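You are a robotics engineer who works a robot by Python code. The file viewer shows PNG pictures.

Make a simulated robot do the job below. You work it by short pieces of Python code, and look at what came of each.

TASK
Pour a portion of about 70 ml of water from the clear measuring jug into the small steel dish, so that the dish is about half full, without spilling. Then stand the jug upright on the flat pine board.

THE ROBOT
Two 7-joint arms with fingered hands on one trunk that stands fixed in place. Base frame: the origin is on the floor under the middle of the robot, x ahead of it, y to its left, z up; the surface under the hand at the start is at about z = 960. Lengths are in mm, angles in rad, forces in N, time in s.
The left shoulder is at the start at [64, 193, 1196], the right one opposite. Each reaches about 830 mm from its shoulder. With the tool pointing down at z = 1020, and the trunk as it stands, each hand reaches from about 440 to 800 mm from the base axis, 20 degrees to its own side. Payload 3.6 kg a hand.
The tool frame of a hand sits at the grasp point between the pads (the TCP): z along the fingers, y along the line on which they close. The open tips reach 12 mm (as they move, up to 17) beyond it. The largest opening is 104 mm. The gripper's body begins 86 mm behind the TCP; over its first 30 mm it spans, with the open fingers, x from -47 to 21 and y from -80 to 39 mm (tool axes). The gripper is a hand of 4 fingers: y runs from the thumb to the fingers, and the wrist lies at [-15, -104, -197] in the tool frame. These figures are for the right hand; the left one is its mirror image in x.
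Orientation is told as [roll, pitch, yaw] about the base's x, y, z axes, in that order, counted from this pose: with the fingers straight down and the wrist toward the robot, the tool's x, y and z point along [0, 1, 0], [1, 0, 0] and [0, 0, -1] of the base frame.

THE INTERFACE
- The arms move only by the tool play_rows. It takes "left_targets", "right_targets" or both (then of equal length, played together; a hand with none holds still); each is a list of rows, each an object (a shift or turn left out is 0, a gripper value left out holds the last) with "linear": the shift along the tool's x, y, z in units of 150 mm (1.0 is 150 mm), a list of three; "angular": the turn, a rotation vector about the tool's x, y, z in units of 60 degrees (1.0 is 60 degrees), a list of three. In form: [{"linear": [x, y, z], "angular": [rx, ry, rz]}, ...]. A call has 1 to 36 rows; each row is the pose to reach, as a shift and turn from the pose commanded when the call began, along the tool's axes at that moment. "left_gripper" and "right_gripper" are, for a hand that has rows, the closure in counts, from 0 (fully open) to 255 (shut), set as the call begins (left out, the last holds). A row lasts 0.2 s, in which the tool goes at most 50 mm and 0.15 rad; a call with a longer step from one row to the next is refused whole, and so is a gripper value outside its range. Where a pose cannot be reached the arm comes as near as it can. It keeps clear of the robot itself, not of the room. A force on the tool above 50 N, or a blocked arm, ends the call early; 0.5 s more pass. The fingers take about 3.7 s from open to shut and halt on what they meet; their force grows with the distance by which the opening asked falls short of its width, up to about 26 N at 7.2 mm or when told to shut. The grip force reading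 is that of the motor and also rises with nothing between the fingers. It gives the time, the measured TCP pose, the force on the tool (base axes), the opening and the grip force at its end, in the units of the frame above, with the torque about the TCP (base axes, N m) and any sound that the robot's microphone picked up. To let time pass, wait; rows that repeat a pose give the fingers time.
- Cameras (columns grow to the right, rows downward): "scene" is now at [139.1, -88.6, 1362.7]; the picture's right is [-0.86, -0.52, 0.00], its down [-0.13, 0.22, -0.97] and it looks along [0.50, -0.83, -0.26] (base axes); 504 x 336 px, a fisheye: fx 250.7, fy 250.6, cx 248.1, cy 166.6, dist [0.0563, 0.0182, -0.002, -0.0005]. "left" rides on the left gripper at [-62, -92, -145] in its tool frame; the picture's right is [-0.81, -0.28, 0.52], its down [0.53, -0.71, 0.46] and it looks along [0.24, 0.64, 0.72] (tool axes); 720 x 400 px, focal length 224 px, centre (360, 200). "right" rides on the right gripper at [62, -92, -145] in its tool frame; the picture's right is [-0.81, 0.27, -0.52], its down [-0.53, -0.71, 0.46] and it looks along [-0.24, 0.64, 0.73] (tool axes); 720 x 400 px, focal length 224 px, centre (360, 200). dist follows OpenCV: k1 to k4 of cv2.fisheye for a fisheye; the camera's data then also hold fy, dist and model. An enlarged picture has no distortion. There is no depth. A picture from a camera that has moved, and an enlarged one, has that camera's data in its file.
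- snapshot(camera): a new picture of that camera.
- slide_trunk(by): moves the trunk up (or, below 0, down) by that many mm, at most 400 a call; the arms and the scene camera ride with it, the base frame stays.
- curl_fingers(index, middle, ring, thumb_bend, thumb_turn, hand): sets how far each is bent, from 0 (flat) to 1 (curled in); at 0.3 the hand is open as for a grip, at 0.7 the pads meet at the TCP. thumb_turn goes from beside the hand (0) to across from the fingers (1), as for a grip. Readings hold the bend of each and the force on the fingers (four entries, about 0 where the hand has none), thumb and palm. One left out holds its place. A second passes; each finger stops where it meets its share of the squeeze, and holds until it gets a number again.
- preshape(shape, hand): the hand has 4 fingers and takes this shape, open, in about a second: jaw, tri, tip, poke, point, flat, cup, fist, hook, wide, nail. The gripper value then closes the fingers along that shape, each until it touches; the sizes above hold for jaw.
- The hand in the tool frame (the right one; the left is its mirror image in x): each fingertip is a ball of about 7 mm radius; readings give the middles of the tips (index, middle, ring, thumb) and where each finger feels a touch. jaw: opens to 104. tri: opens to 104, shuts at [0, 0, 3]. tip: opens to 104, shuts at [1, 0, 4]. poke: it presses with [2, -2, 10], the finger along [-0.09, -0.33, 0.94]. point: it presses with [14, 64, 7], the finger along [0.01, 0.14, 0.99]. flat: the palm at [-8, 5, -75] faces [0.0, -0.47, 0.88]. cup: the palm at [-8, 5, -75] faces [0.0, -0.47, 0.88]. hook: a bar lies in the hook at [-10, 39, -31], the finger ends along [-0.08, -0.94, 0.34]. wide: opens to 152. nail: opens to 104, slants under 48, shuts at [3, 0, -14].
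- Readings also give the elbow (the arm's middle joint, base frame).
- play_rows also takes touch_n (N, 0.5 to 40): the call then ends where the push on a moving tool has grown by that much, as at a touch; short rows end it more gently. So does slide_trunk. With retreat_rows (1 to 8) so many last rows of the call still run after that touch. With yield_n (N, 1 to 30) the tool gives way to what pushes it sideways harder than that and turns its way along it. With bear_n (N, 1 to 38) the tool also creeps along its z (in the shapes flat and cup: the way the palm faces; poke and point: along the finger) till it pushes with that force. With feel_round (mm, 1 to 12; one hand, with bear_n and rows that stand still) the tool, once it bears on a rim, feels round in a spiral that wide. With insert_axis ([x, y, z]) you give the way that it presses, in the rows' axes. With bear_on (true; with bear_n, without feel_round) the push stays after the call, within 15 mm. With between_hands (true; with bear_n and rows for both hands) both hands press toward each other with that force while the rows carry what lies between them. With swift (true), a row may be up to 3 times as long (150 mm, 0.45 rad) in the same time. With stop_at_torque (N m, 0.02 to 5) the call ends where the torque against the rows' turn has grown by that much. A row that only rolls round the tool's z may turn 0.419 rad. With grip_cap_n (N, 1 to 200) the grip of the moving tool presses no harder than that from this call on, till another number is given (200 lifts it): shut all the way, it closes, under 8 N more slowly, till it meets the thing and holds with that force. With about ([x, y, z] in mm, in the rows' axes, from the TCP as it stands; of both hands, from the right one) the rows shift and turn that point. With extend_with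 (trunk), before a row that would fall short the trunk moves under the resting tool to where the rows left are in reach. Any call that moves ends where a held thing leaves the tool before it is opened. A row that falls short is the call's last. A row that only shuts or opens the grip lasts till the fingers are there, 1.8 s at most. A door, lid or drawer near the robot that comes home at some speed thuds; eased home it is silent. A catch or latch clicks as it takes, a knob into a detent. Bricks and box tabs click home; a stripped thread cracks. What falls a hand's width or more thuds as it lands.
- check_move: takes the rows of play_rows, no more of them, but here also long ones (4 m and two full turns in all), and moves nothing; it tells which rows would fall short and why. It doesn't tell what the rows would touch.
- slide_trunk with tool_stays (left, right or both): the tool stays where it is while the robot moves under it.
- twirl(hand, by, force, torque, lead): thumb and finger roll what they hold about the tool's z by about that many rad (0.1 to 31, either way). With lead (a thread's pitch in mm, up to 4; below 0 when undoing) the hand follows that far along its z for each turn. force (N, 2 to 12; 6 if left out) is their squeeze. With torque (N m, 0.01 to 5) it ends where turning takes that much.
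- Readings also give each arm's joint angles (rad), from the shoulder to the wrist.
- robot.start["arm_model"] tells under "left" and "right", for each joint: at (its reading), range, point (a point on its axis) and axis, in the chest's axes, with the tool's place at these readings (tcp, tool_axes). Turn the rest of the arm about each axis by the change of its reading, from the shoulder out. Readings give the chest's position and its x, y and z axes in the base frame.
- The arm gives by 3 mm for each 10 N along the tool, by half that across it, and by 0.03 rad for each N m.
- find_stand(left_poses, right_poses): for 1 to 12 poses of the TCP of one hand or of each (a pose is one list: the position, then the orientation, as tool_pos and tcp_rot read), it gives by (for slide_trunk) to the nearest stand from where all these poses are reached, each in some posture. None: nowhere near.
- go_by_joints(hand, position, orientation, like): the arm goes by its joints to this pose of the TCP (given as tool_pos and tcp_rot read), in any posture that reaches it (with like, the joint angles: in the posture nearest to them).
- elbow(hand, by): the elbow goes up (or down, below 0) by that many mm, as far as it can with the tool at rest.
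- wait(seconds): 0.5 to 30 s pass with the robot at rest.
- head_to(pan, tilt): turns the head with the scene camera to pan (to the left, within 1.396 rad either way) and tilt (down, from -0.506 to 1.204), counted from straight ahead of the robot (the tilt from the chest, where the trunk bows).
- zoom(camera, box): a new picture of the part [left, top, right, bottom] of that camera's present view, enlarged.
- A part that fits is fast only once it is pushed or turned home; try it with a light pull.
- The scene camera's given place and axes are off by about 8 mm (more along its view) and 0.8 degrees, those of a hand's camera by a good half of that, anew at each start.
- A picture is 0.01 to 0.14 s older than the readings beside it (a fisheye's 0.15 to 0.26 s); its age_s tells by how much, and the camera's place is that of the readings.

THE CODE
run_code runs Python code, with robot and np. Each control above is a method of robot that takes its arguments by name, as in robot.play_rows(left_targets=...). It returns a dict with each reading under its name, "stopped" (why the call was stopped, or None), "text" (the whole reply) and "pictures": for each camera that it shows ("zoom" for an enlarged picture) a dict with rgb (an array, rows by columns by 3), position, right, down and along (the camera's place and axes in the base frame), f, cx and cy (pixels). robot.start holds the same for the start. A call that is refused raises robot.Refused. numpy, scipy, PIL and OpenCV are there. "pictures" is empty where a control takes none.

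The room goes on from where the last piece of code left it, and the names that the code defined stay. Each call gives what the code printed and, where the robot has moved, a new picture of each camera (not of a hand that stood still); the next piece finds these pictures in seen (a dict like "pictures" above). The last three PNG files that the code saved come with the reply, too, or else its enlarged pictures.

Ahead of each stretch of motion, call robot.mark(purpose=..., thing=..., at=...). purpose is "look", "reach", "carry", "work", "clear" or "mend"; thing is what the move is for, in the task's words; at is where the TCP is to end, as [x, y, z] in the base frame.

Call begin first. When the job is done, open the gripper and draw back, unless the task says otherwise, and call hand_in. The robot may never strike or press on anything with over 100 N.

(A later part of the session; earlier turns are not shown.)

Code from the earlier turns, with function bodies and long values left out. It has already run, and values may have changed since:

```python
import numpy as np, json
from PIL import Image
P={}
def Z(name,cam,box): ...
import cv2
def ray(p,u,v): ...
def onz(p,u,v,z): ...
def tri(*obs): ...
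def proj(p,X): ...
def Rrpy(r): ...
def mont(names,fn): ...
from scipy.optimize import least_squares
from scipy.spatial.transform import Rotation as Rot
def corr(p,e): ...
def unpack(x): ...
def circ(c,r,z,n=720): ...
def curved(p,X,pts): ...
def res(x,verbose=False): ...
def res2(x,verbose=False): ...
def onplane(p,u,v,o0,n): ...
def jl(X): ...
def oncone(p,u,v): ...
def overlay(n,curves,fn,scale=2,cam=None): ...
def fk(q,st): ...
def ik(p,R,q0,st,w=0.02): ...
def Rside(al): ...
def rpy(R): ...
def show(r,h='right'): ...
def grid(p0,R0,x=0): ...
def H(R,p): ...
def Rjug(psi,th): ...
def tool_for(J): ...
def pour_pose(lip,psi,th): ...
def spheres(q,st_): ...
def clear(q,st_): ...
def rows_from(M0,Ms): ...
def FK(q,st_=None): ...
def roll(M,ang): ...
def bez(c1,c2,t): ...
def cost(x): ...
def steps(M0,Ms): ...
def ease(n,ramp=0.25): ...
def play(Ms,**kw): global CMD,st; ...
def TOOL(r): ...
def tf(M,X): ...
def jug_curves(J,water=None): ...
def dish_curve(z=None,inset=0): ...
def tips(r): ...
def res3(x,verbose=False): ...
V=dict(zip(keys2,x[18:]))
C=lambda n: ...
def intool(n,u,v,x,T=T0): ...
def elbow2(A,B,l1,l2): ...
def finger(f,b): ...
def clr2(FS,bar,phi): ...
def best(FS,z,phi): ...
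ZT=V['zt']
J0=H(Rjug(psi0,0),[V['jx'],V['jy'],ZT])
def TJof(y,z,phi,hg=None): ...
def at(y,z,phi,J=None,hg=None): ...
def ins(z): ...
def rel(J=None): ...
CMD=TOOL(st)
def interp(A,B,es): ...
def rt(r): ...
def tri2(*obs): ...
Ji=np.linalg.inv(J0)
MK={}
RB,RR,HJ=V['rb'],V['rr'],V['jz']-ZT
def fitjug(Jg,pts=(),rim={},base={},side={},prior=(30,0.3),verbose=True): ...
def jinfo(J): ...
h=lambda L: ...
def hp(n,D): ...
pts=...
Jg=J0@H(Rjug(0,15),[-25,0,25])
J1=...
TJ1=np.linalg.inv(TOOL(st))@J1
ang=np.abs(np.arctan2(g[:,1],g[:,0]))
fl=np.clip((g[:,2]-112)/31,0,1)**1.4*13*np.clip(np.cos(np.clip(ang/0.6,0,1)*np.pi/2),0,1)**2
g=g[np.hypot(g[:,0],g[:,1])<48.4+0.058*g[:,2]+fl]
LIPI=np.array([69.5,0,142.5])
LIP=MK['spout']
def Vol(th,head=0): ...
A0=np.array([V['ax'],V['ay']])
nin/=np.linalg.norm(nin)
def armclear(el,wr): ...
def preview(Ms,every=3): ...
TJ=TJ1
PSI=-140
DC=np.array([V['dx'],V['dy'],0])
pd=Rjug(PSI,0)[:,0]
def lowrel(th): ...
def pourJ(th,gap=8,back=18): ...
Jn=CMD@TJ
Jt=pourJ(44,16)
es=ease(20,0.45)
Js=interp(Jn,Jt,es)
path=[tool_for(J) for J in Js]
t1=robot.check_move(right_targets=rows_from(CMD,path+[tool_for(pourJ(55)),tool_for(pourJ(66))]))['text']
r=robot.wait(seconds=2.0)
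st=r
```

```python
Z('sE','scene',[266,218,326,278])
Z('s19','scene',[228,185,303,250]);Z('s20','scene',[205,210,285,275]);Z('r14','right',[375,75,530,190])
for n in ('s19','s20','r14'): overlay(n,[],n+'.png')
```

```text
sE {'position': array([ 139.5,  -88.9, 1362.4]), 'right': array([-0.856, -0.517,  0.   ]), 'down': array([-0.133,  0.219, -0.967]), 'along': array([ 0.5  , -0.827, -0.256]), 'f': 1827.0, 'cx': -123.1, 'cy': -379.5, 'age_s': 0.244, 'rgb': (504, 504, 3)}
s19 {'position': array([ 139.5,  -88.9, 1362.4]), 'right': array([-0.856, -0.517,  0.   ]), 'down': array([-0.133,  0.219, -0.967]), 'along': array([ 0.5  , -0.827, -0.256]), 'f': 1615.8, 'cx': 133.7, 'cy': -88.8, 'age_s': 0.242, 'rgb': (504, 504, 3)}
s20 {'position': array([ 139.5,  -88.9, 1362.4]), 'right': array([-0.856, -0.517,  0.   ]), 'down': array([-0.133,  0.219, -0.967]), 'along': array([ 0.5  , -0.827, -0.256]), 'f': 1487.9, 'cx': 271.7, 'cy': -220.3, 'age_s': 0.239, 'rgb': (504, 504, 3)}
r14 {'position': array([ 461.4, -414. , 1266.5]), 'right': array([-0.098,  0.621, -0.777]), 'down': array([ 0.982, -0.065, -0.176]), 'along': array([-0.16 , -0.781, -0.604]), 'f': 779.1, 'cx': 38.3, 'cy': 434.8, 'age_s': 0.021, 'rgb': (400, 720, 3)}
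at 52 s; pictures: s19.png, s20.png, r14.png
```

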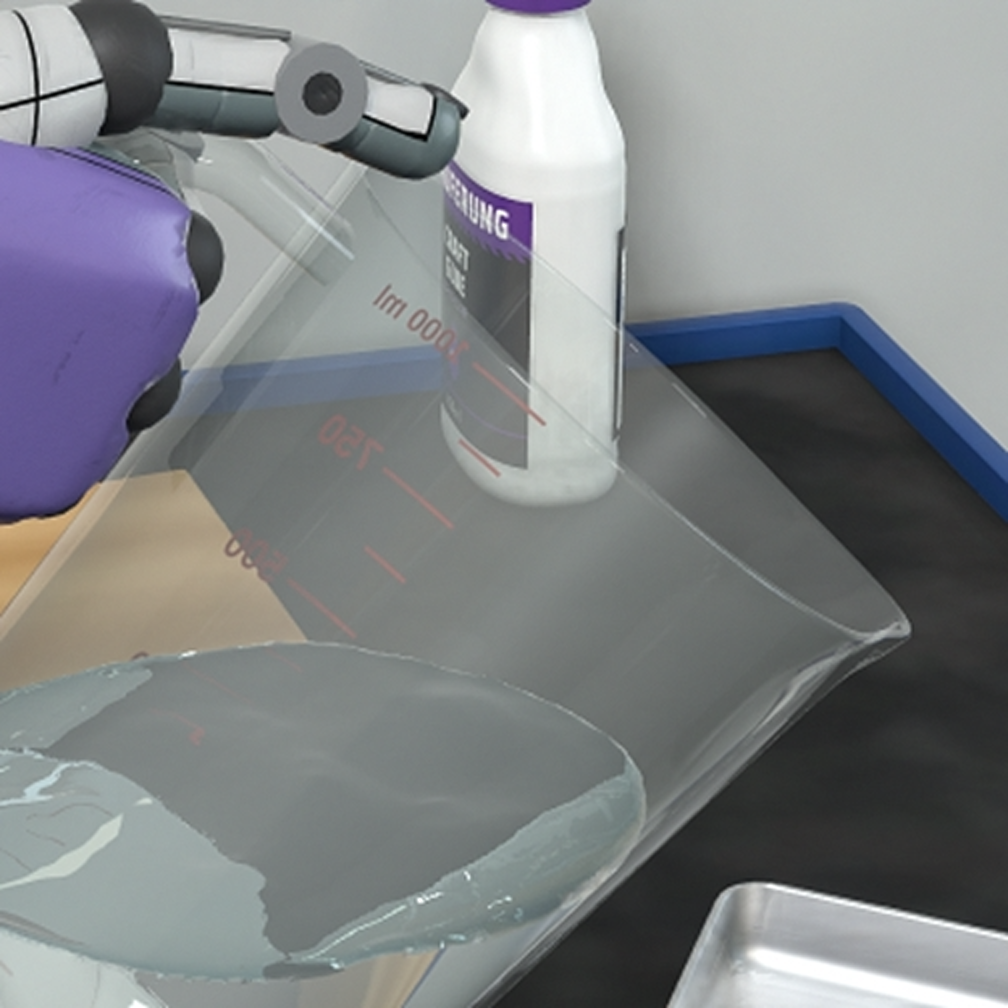

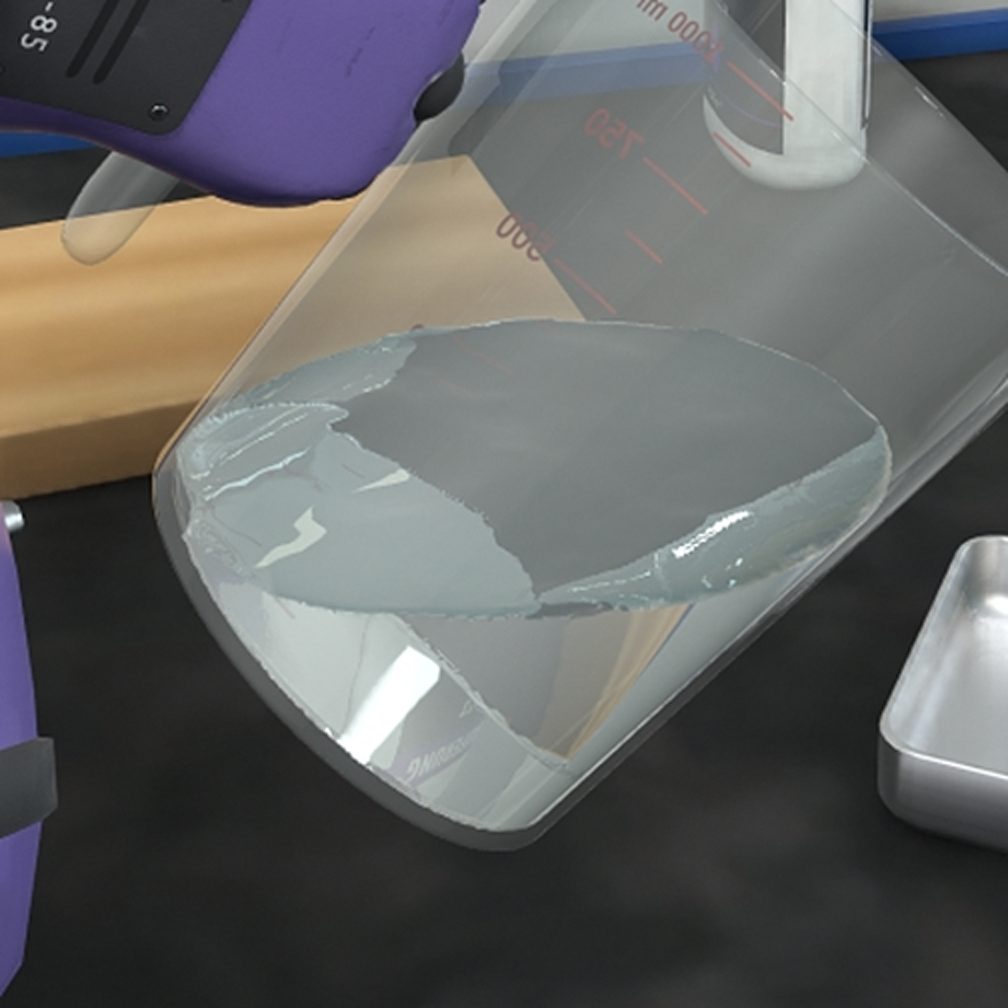

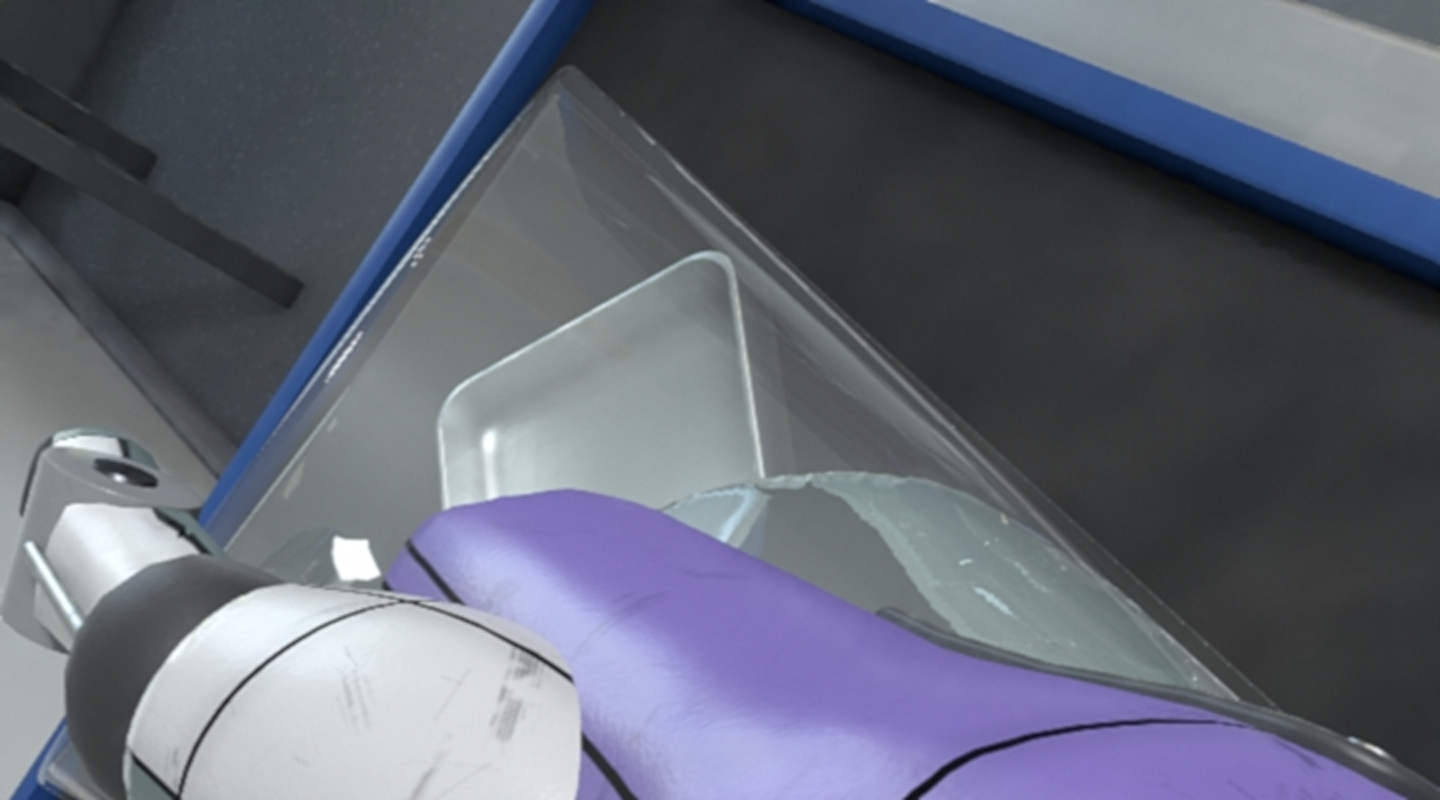

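```python
pts=hp('s19',{'1000a':(475,365),'1000b':(545,425),'875a':(460,441),'875b':(500,476),'750a':(385,469),'750b':(454,527),'625a':(366,548),'625b':(405,582),'500a':(290,581),'500b':(356,637),'spout':(908,629)})+hp('s20',{'htip':(92,240)})
J2=fitjug(TOOL(st)@TJ,pts,rim={'s19':h([(520,240),(640,350),(420,265),(530,385),(660,502)])},
 base={'s20':h([(152,490),(175,580),(250,700),(350,790),(450,843),(505,851)])},
 side={'r14':h([(700,183),(900,365),(1100,543),(1270,700)]),'s20':h([(240,350),(330,235),(620,763),(800,595)])},prior=(3,0.1))
jinfo(J2);TJ2=np.linalg.inv(TOOL(st))@J2;print(TJ2);print('bar',tf(TJ2,[[-96,0,110],[-95.3,0,80]]))
jinfo(TOOL(st)@TJ)
def level_for(J,vol): return np.partition(tf(J,g)[:,2],int(vol*1000))[int(vol*1000)]
def wline(J,zl):
    a=np.linspace(-np.pi,np.pi,120);zz=np.arange(4,146,0.25);out=[]
    for t in a:
        rr=48.4+0.058*zz+np.clip((zz-112)/31,0,1)**1.4*13*np.cos(np.clip(abs(t)/0.6,0,1)*np.pi/2)**2
        X=tf(J,np.stack([rr*np.cos(t),rr*np.sin(t),zz],1));i=np.argmin(np.abs(X[:,2]-zl))
        if abs(X[i,2]-zl)<0.5: out.append(X[i])
    return np.array(out)
zl=level_for(J2,352);print('level',zl,'under lip',tf(J2,LIPI)[0,2]-zl)
overlay('s20',jug_curves(J2)+[(wline(J2,zl),(0,255,255))],'s20.png');overlay('r14',jug_curves(J2)+[(wline(J2,zl),(0,255,255)),(dish_curve(),(255,255,0))],'r14.png')
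overlay('sE',[(dish_curve(),(255,255,0)),(dish_curve(ZT+1+9.6,1.5),(0,255,255))],'sE.png')
```

```text
1000a [ 0.3 -0.2]; 1000b [1.7 0.6]; 875a [0.1 0.4]; 875b [ 0.2 -0.4]; 750a [-1.3 -0.5]; 750b [0.1 0.7]; 625a [-0.3  1. ]; 625b [ 0.4 -0.6]; 500a [-1.8 -0.7]; 500b [0.  0.3]; spout [-7.1 -2.5]; htip [-3.  -3.3]; s19 [ 1.  -2.1 -3.  -2.3 -2.7]; s20 [ 1.2  3.7  7.2  5.7  2.8 -0.2]; side -0.5; side -0.4; side 0.1; side 0.1; side -0.0; side -0.1; side -1.3; side -0.9; 
jug base [ 433.  -499.  1010.2] ZYX [-141.6   41.6   -1.5] ZYZ [-139.4   41.6   -1.6] lip [ 319.1 -593.8 1069.3] lowest 976.1
[[  -0.212   -0.058    0.976 -126.66 ]
 [   0.936   -0.299    0.185   77.502]
 [   0.281    0.953    0.118  -47.401]
 [   0.       0.       0.       1.   ]]
bar [[  0.976   8.015 -61.42 ]
 [-28.441   3.111 -64.751]]

jug base [ 437.5 -496.2 1010.6] ZYX [-140.1   44.    -0.1] ZYZ [-140.    44.    -0.1] lip [ 322.2 -592.8 1063.4] lowest 974.9
level 1045.9962676355349 under lip 24.69497399419879
at 52 s; pictures: s20.png, r14.png, sE.png
```

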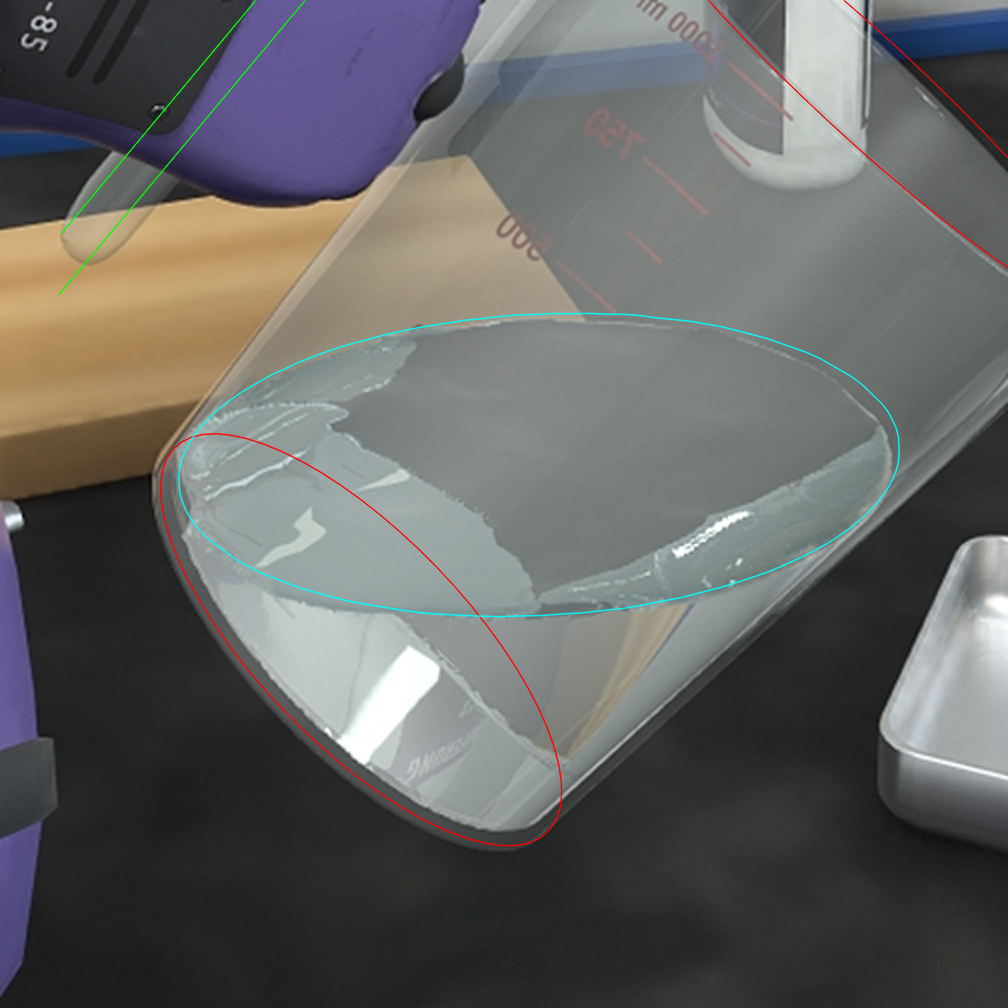

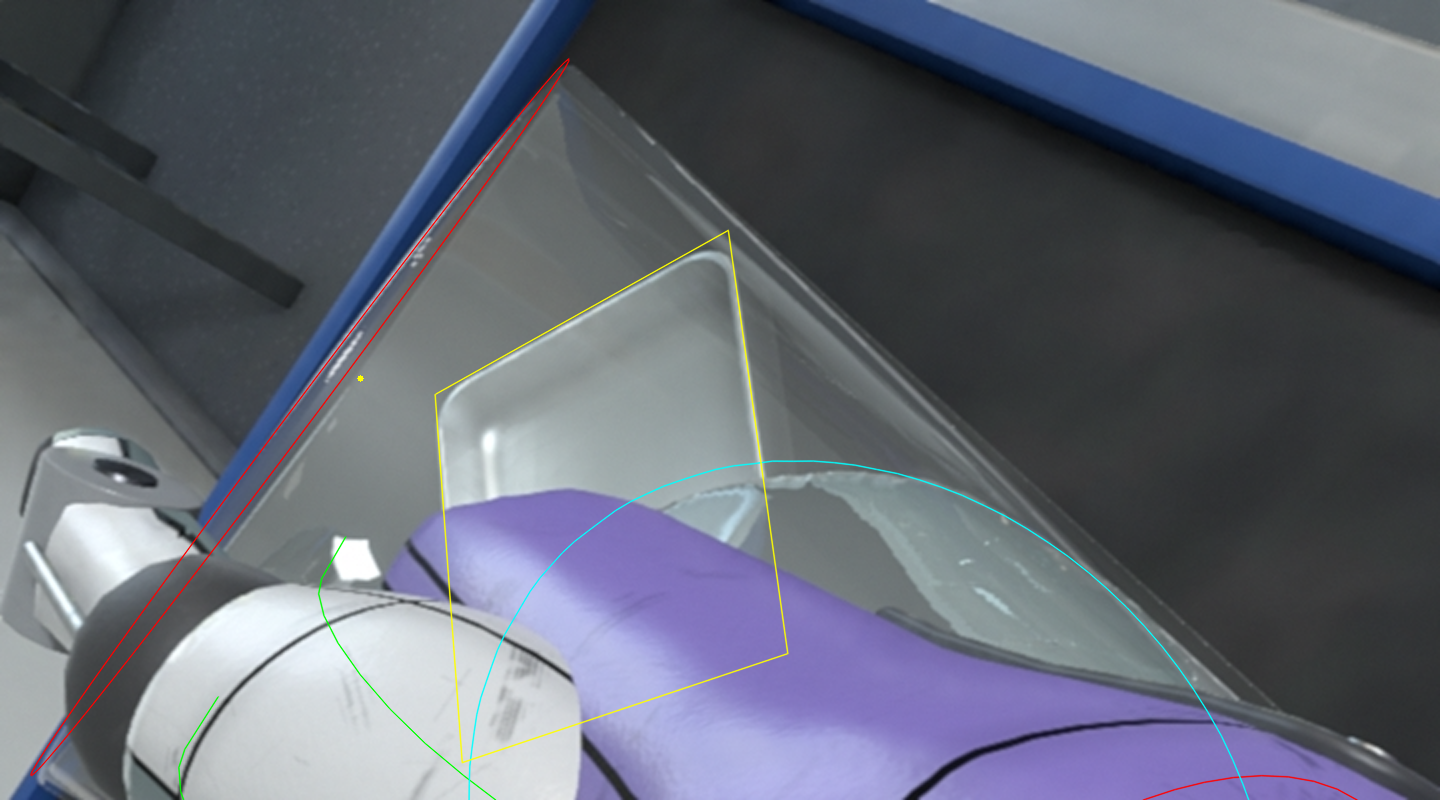

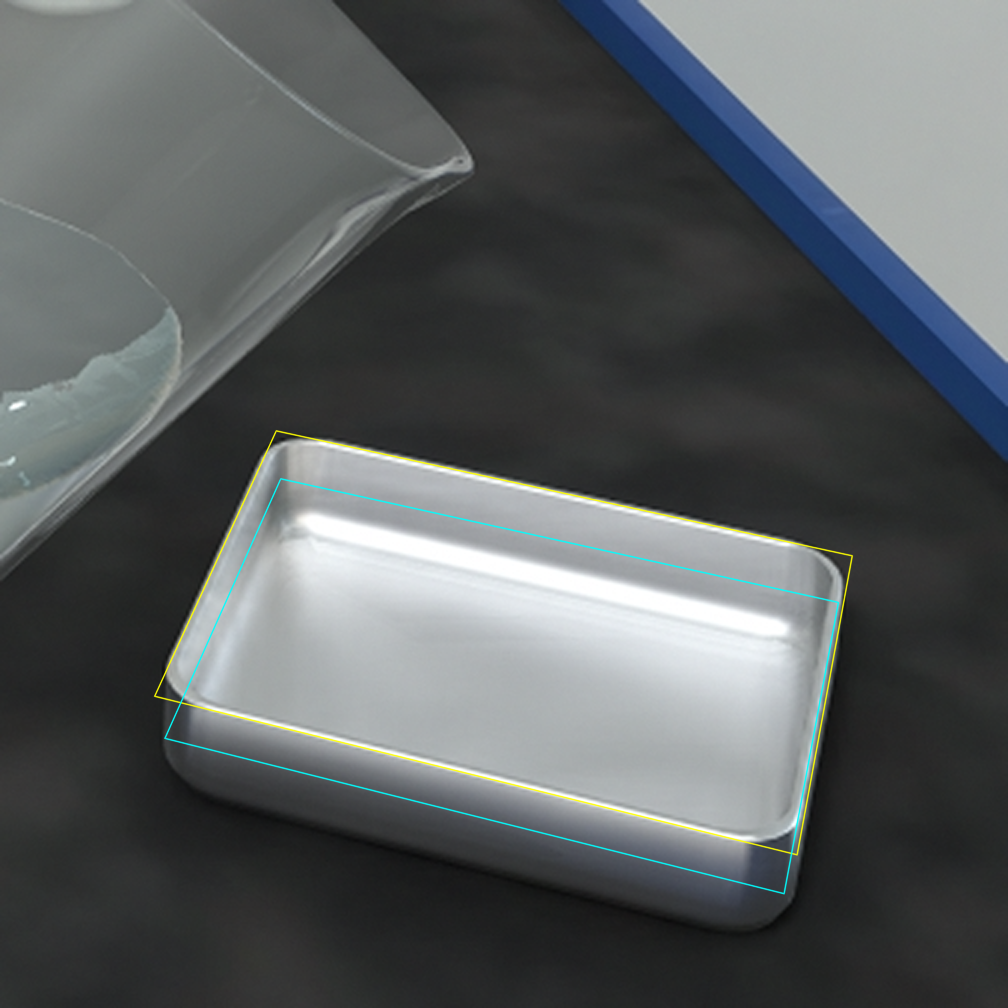

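```python
TJ=np.linalg.inv(CMD)@J2   # jug relative to the commanded tool pose
def lip_interp(A,B,es):
    L=H(np.eye(3),LIP);Li=np.linalg.inv(L);return [M@Li for M in interp(A@L,B@L,es)]
def tilt_to(th,n,gap=8,back=19,ramp=0.45):
    Js=lip_interp(CMD@TJ,pourJ(th,gap,back),ease(n,ramp));return play([tool_for(J) for J in Js])
robot.mark(purpose='work',thing='pour water into the small steel dish',at=[float(a) for a in tool_for(pourJ(59))[:3,3]])
r=tilt_to(53,13);rt(r)
r=robot.wait(seconds=3.0);st=r;rt(r)
def look(tag):
    Z('sP'+tag,'scene',[215,195,325,285]);Z('sD'+tag,'scene',[266,218,326,278])
    J=CMD@TJ
    overlay('sP'+tag,jug_curves(J),'a.png');overlay('sD'+tag,[(dish_curve(ZT+1+9.6,1.5)[[1,2]]*1,(0,255,255))][:0],'b.png')
look('1')
```

```text
stopped None 55.3
right_tool_pos: [455.5, -564.0, 1144.6]
right_tcp_rot: [1.373, 0.692, -2.839]
right_force: [0.1, 0.1, -5.1]
right_torque: [-0.23, -0.18, 0.0]
right_finger_gap: 0.1
right_grip_force: 26.2
right_shape: hook
right_bend: [1.0, 1.0, 1.0, 0.82, 0.13]
right_finger forces: [7.3, 1.0, 1.8, 0.0, 0.4, 1.2]
right_fingertips: [[7.9, -0.4, -64.9], [-9.4, -2.2, -69.6], [-26.3, -4.9, -75.4], [40.2, 51.8, -44.2]]
right_touch: [[12.8, 18.5, -59.7], [-10.2, 2.2, -65.9], [-26.8, 6.8, -58.0], [26.1, 21.4, -60.7]]
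right_joint angles: [1.279, 0.136, 0.41, 1.752, 1.93, 1.723, -0.553]
right_elbow: [307.0, -246.3, 1012.0]
chest position: [44.3, -0.8, 1205.5]
stopped None 58.6
right_tool_pos: [455.5, -563.9, 1144.5]
right_tcp_rot: [1.373, 0.692, -2.839]
right_force: [0.3, 0.8, -5.5]
right_mean force: [0.02, 0.0, -5.14]
right_torque: [-0.22, -0.28, -0.03]
right_finger_gap: 0.1
right_grip_force: 25.9
right_shape: hook
right_bend: [1.0, 1.0, 1.0, 0.82, 0.13]
right_finger forces: [8.9, 1.6, 1.4, 0.0, 0.1, 0.8]
right_fingertips: [[7.9, -0.4, -64.9], [-9.4, -2.2, -69.6], [-26.3, -4.9, -75.4], [40.2, 51.8, -44.2]]
right_touch: [[12.7, 18.8, -59.1], [-11.1, 2.6, -65.6], [-28.3, -1.7, -56.4], -]
right_joint angles: [1.279, 0.136, 0.41, 1.751, 1.929, 1.724, -0.553]
right_elbow: [307.0, -246.3, 1012.0]
chest position: [44.3, -0.8, 1205.5]
sP1 {'position': array([ 139.5,  -88.9, 1362.4]), 'right': array([-0.856, -0.517,  0.   ]), 'down': array([-0.133,  0.219, -0.967]), 'along': array([ 0.5  , -0.827, -0.256]), 'f': 1055.2, 'cx': 148.9, 'cy': -81.5, 'age_s': 0.234, 'rgb': (504, 504, 3)}
sD1 {'position': array([ 139.5,  -89. , 1362.4]), 'right': array([-0.856, -0.517,  0.   ]), 'down': array([-0.133,  0.219, -0.967]), 'along': array([ 0.5  , -0.827, -0.256]), 'f': 1827.0, 'cx': -123.1, 'cy': -379.5, 'age_s': 0.231, 'rgb': (504, 504, 3)}
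at 60 s; pictures: scene, right, a.png, b.png
```

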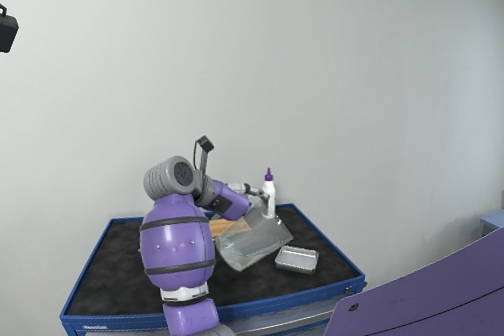

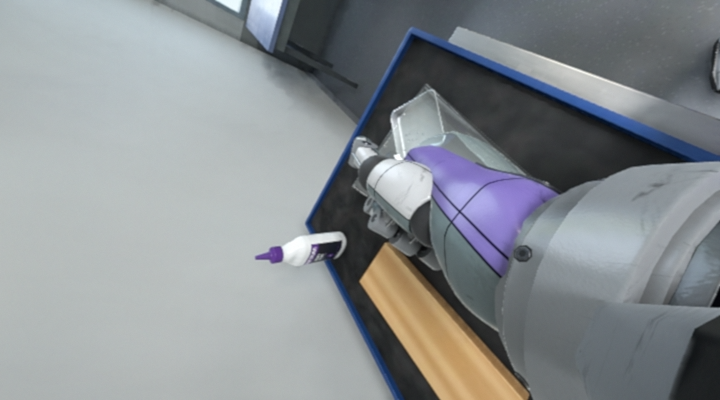

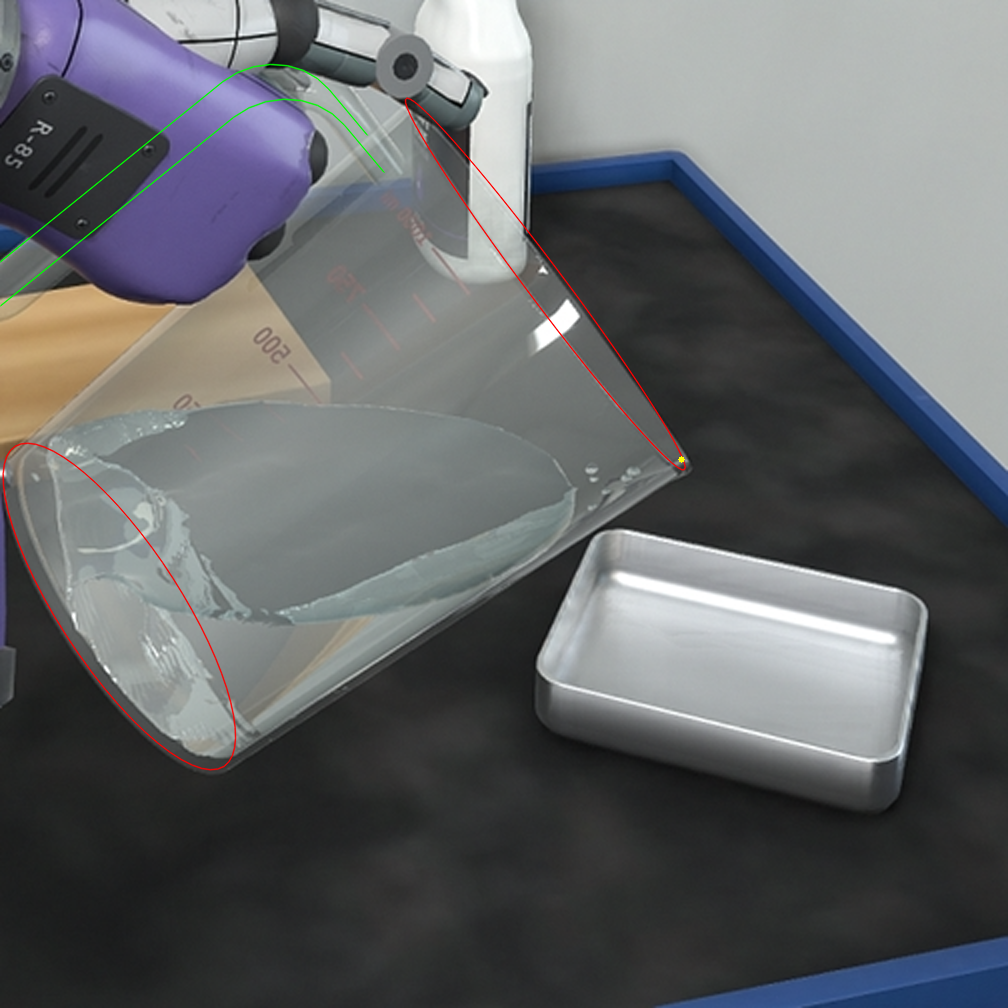

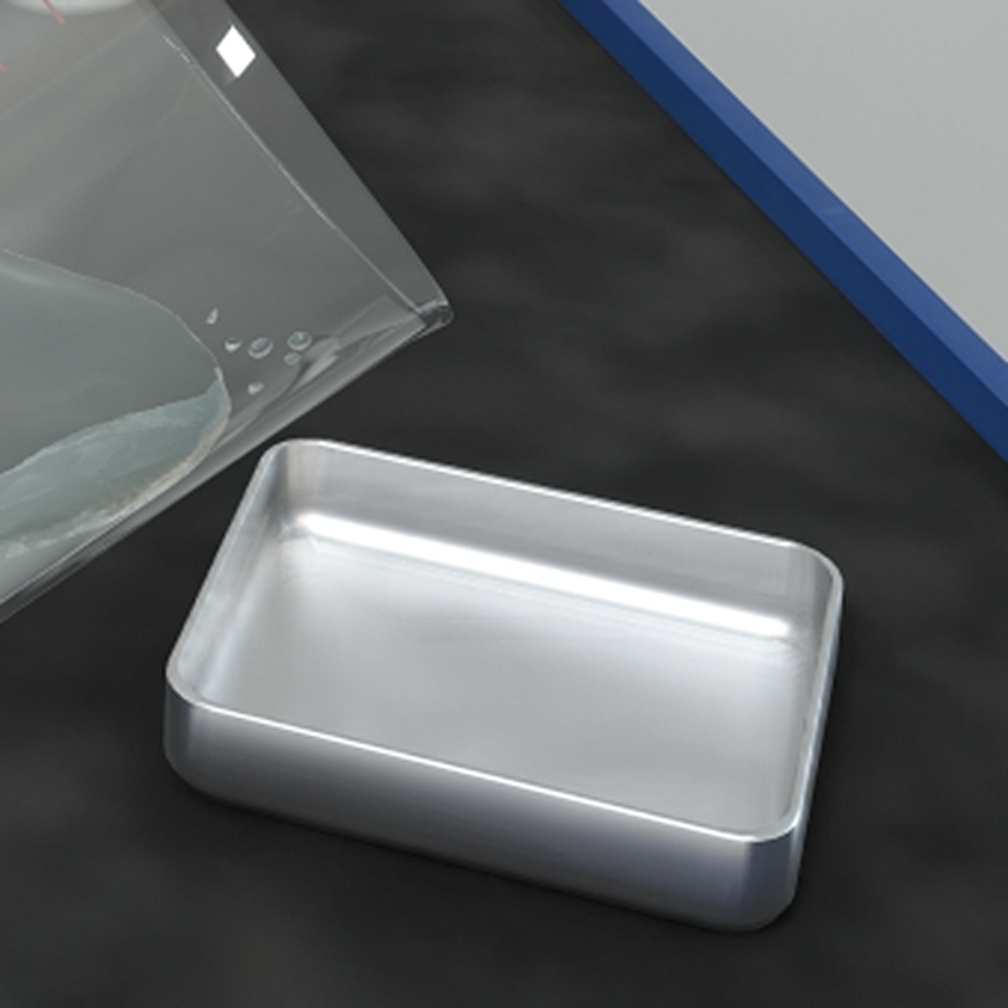

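```python
def Zq(name,cam,box):
    P[name]=robot.zoom(camera=cam,box=box)['pictures']['zoom'];return P[name]['rgb']
DB=[266,218,326,278]
def brief(r): print(r['time'],r['stopped'],r['right_tool_pos'],r['right_tcp_rot'],r.get('right_mean force'),r['right_finger forces'],[l for l in r['text'].split('\n') if 'leant' in l or 'sound' in l or 'heard' in l])
r=tilt_to(56.5,10,gap=7);brief(r)
ims=[Zq('sq','scene',DB)]
r=robot.wait(seconds=1.0);st=r;brief(r)
ims.append(Zq('sq','scene',DB))
Image.fromarray(cv2.resize(np.concatenate(ims,1),None,fx=1.5,fy=1.5,interpolation=cv2.INTER_CUBIC)).save('a.png')
```

```text
65.5 None [450.1, -569.4, 1143.2] [1.339, 0.747, -2.863] None [9.3, 1.3, 1.4, 0.0, 0.0, 0.6] []
67.3 None [450.3, -569.2, 1143.2] [1.339, 0.747, -2.863] [0.18, -0.24, -5.08] [6.3, 0.7, 2.9, 0.0, 0.5, 0.7] []
at 68 s; pictures: scene, right, a.png
```

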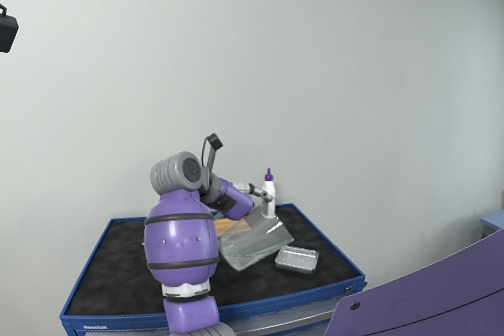

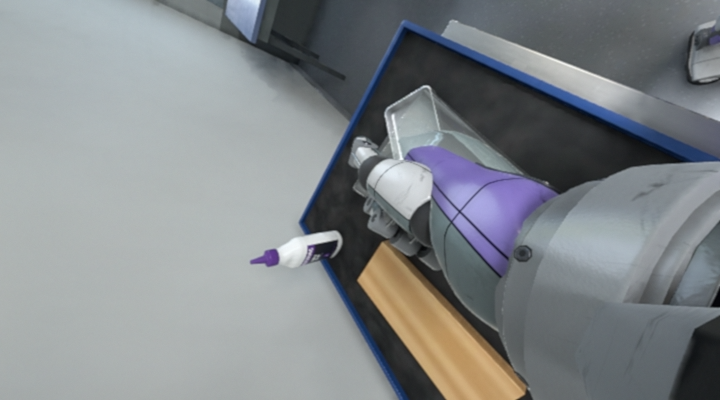

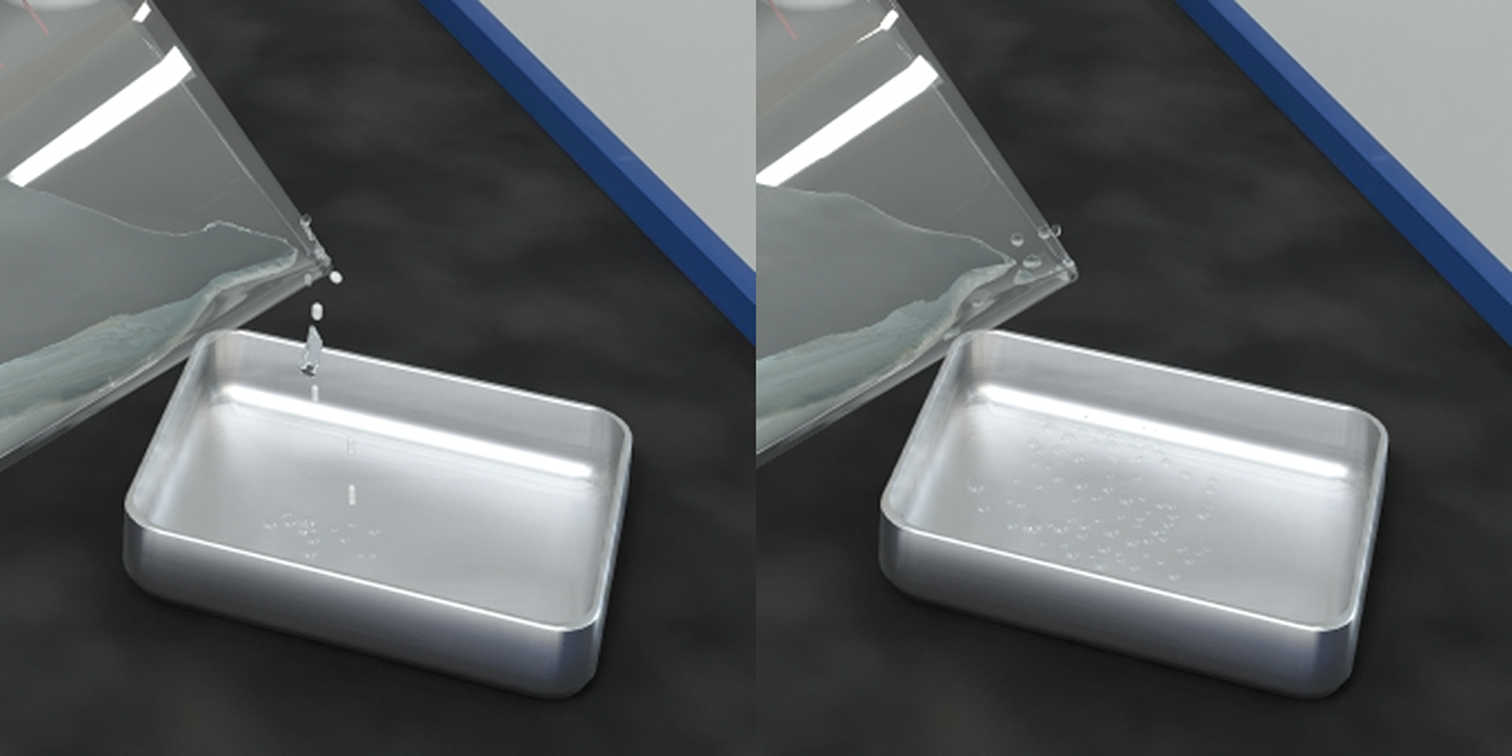

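```python
r=tilt_to(59.0,12,gap=6.5,back=16,ramp=0.3);brief(r)
ims=[Zq('sq','scene',DB)]
r=robot.wait(seconds=1.5);st=r;brief(r)
ims.append(Zq('sq','scene',DB))
Image.fromarray(cv2.resize(np.concatenate(ims,1),None,fx=1.5,fy=1.5,interpolation=cv2.INTER_CUBIC)).save('a.png')
```

```text
73.7 None [443.4, -574.6, 1142.2] [1.321, 0.789, -2.876] None [7.3, 0.9, 2.1, 0.0, 0.4, 0.9] []
76.1 None [443.2, -574.3, 1142.3] [1.318, 0.787, -2.875] [-0.05, -0.06, -4.91] [7.5, 0.9, 2.0, 0.0, 0.3, 0.9] []
at 77 s; pictures: scene, right, a.png
```

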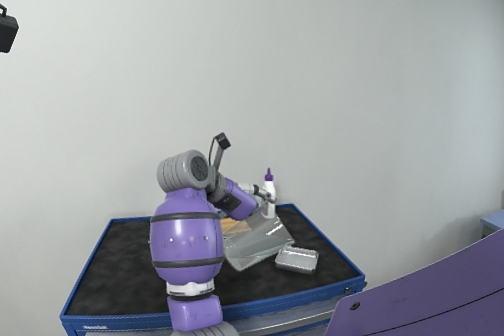

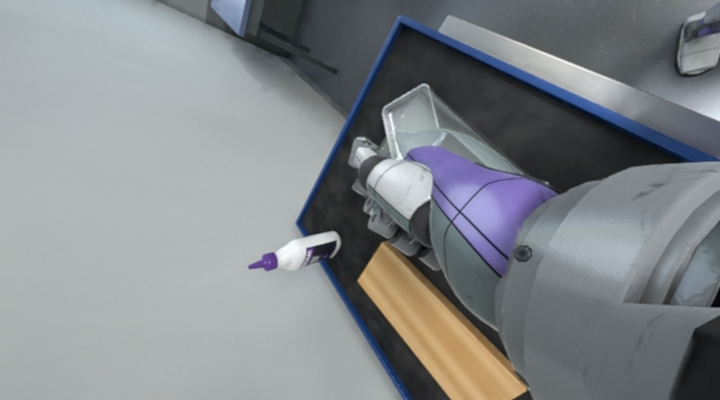

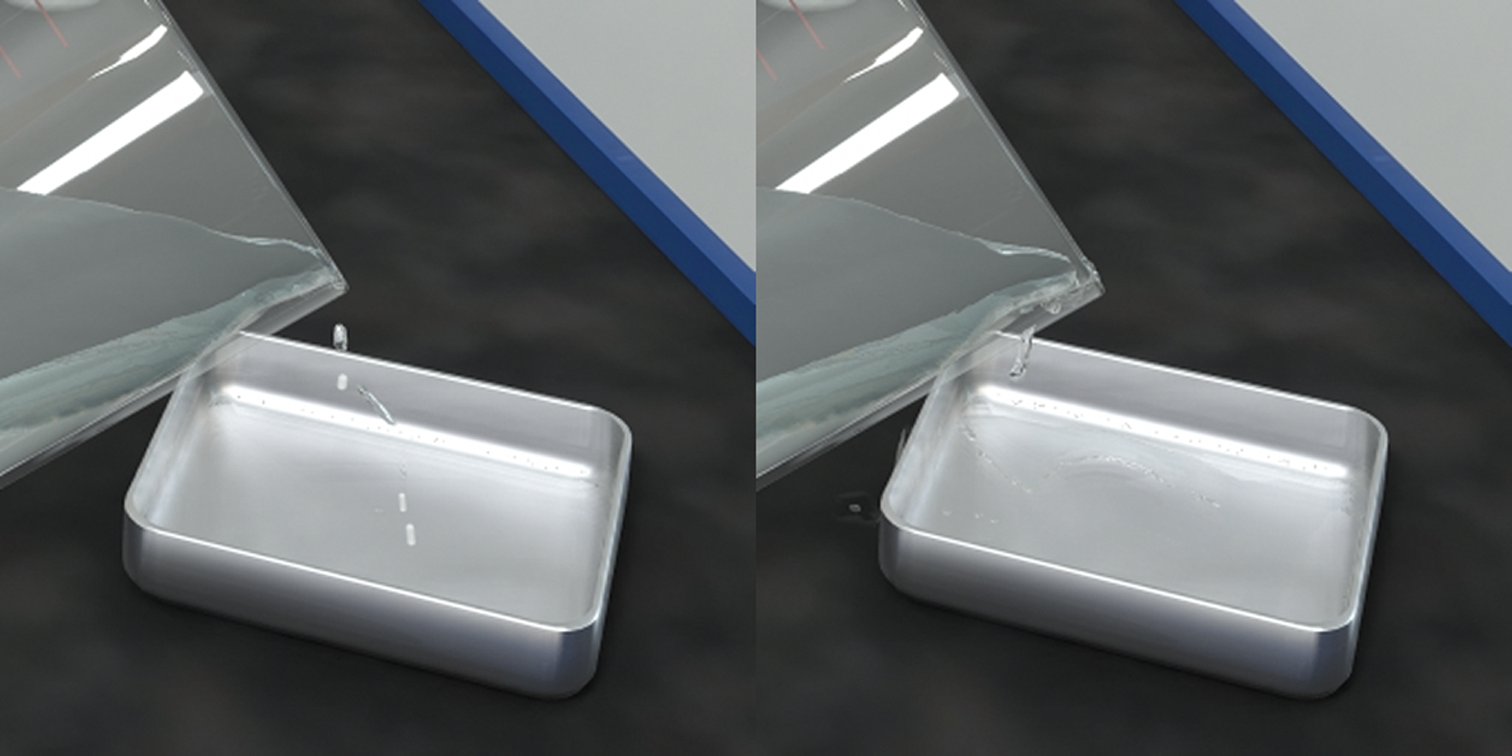

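```python
r=tilt_to(58.8,6,gap=6.5,back=-13,ramp=0.5);brief(r)
DB2=[256,222,326,282]
ims=[Zq('sq','scene',DB2)]
r=robot.wait(seconds=1.0);st=r;brief(r)
ims.append(Zq('sq2','scene',DB2))
for i,im in enumerate(ims): Image.fromarray(cv2.resize(im,None,fx=2,fy=2,interpolation=cv2.INTER_CUBIC)).save(f'a{i}.png')
```

```text
81.4 None [421.8, -593.3, 1143.2] [1.318, 0.787, -2.875] None [7.5, 0.9, 1.9, 0.0, 0.3, 0.9] []
83.3 None [422.0, -593.1, 1143.2] [1.318, 0.787, -2.875] [-0.04, 0.29, -4.63] [7.3, 0.8, 2.1, 0.1, 0.3, 0.9] []
at 84 s; pictures: scene, right, a0.png, a1.png
```

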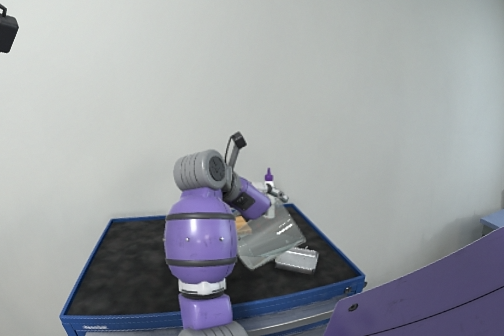

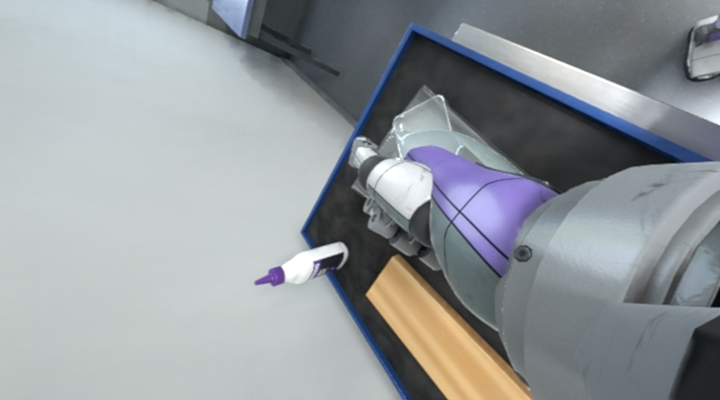

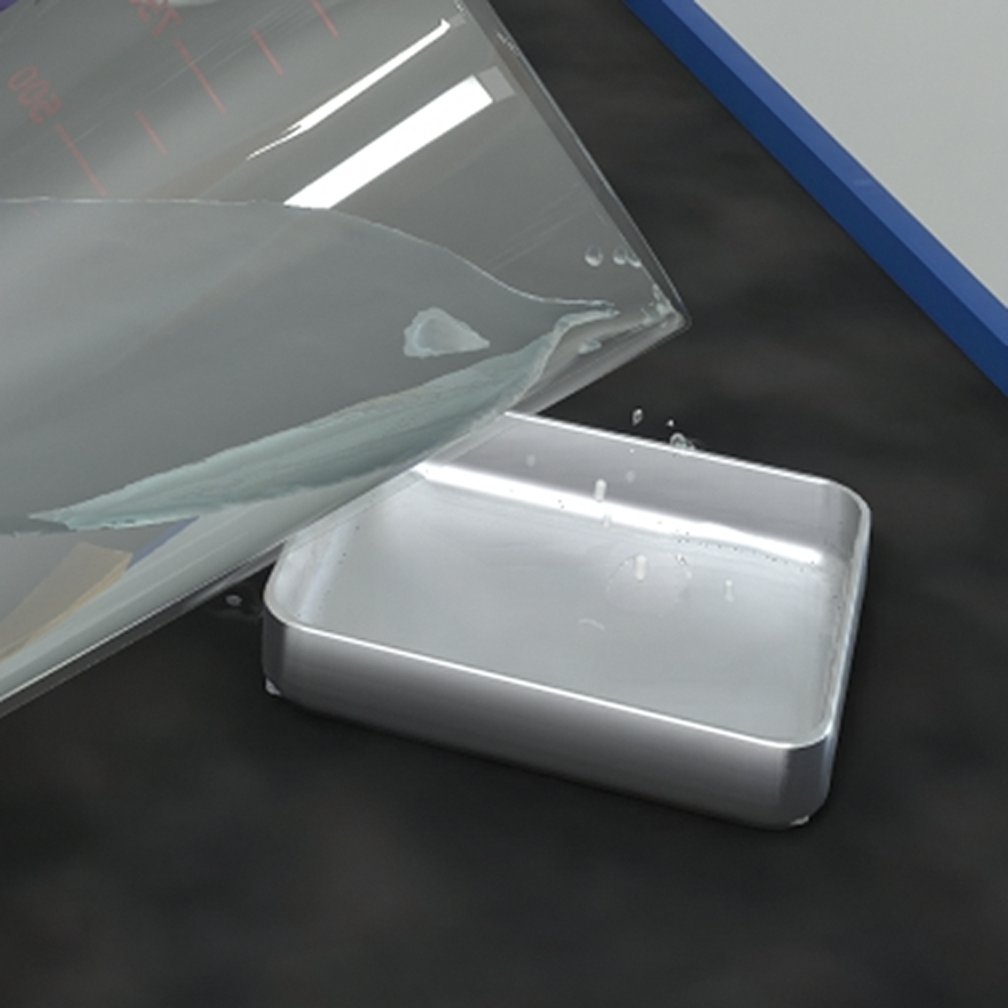

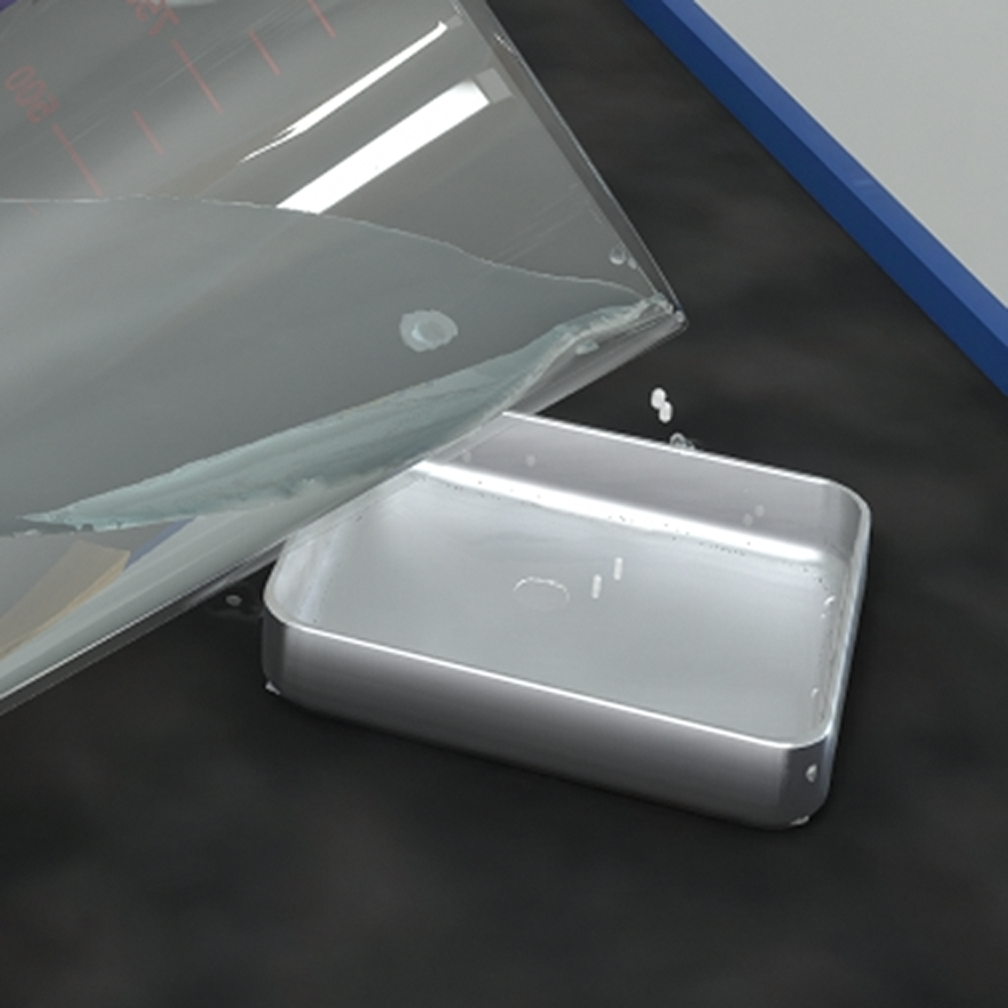

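```python
ex=np.array([np.cos(V['dyaw']),np.sin(V['dyaw']),0]);ey=np.array([-ex[1],ex[0],0])
def wall(n,which='far'):
    zs=np.arange(ZT+24,ZT-6,-0.1)
    if which=='far': us=np.arange(52,-52,-0.1);B=DC-ey*(V['dw']-1);e=ex
    elif which=='px': us=np.arange(52,-52,-0.1);B=DC+ex*(V['dl']-1);e=ey
    else: us=np.arange(-52,52,0.1);B=DC-ex*(V['dl']-1);e=ey
    X=B+us[None,:,None]*e+zs[:,None,None]*np.array([0,0,1.])
    uv=proj(C(n),X.reshape(-1,3)).reshape(len(zs),len(us),2).astype(np.float32)
    im=cv2.remap(P[n]['rgb'],uv[...,0]-.5,uv[...,1]-.5,cv2.INTER_CUBIC)
    return im
def ticks(im):
    im=np.ascontiguousarray(im)
    for z in range(0,21,2):
        y=int((24-z)*10);cv2.line(im,(0,y),(25,y),(255,0,0),1);cv2.putText(im,str(z),(28,y+4),0,0.4,(255,0,0),1)
    return im
a=wall('sE');b=wall('sq');c_=wall('sq2')
df=lambda u,v:np.clip(128+5*(u.astype(float)-v.astype(float)*u.mean()/v.mean()),0,255).astype(np.uint8)
Image.fromarray(np.concatenate([ticks(a.copy()),ticks(b.copy()),ticks(c_.copy()),ticks(df(c_,a))],0)).save('a.png')
J=TOOL(st)@TJ2;jinfo(J)
pts=hp('sq2',{'875a':(253,33),'875b':(277,73),'750a':(172,40),'750b':(219,114),'625a':(134,114),'625b':(160,155),'500a':(53,125),'500b':(100,197),'1000b':(332,36),'spout':(687,321)})
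J3=fitjug(J,pts,side={'sq2':h([(20,700),(150,622)])},prior=(1,0.04));jinfo(J3)
overlay('sq2',[(wline(J3,level_for(J3,v)),col) for v,col in ((330,(255,0,0)),(300,(0,255,0)),(270,(0,255,255)))],'b.png')
```

```text
jug base [ 424.5 -512.  1010.1] ZYX [-139.6   59.     0.4] ZYZ [-140.1   59.     0.3] lip [ 302.7 -614.4 1022.1] lowest 966.1
875a [-1.6 -0.2]; 875b [1.2 0.5]; 750a [-0.8 -0.4]; 750b [1.5 0.1]; 625a [-1.1  0.1]; 625b [ 1.3 -0.8]; 500a [-1.5 -0.3]; 500b [ 0.2 -0.1]; 1000b [2.5 1.2]; spout [-16.8  -6.1]; side -0.6; side -1.1; 
jug base [ 421.6 -513.3 1010. ] ZYX [-138.6   57.8    0.1] ZYZ [-138.7   57.8    0.1] lip [ 302.3 -618.1 1025.4] lowest 966.5
at 84 s; pictures: a.png, b.png
```

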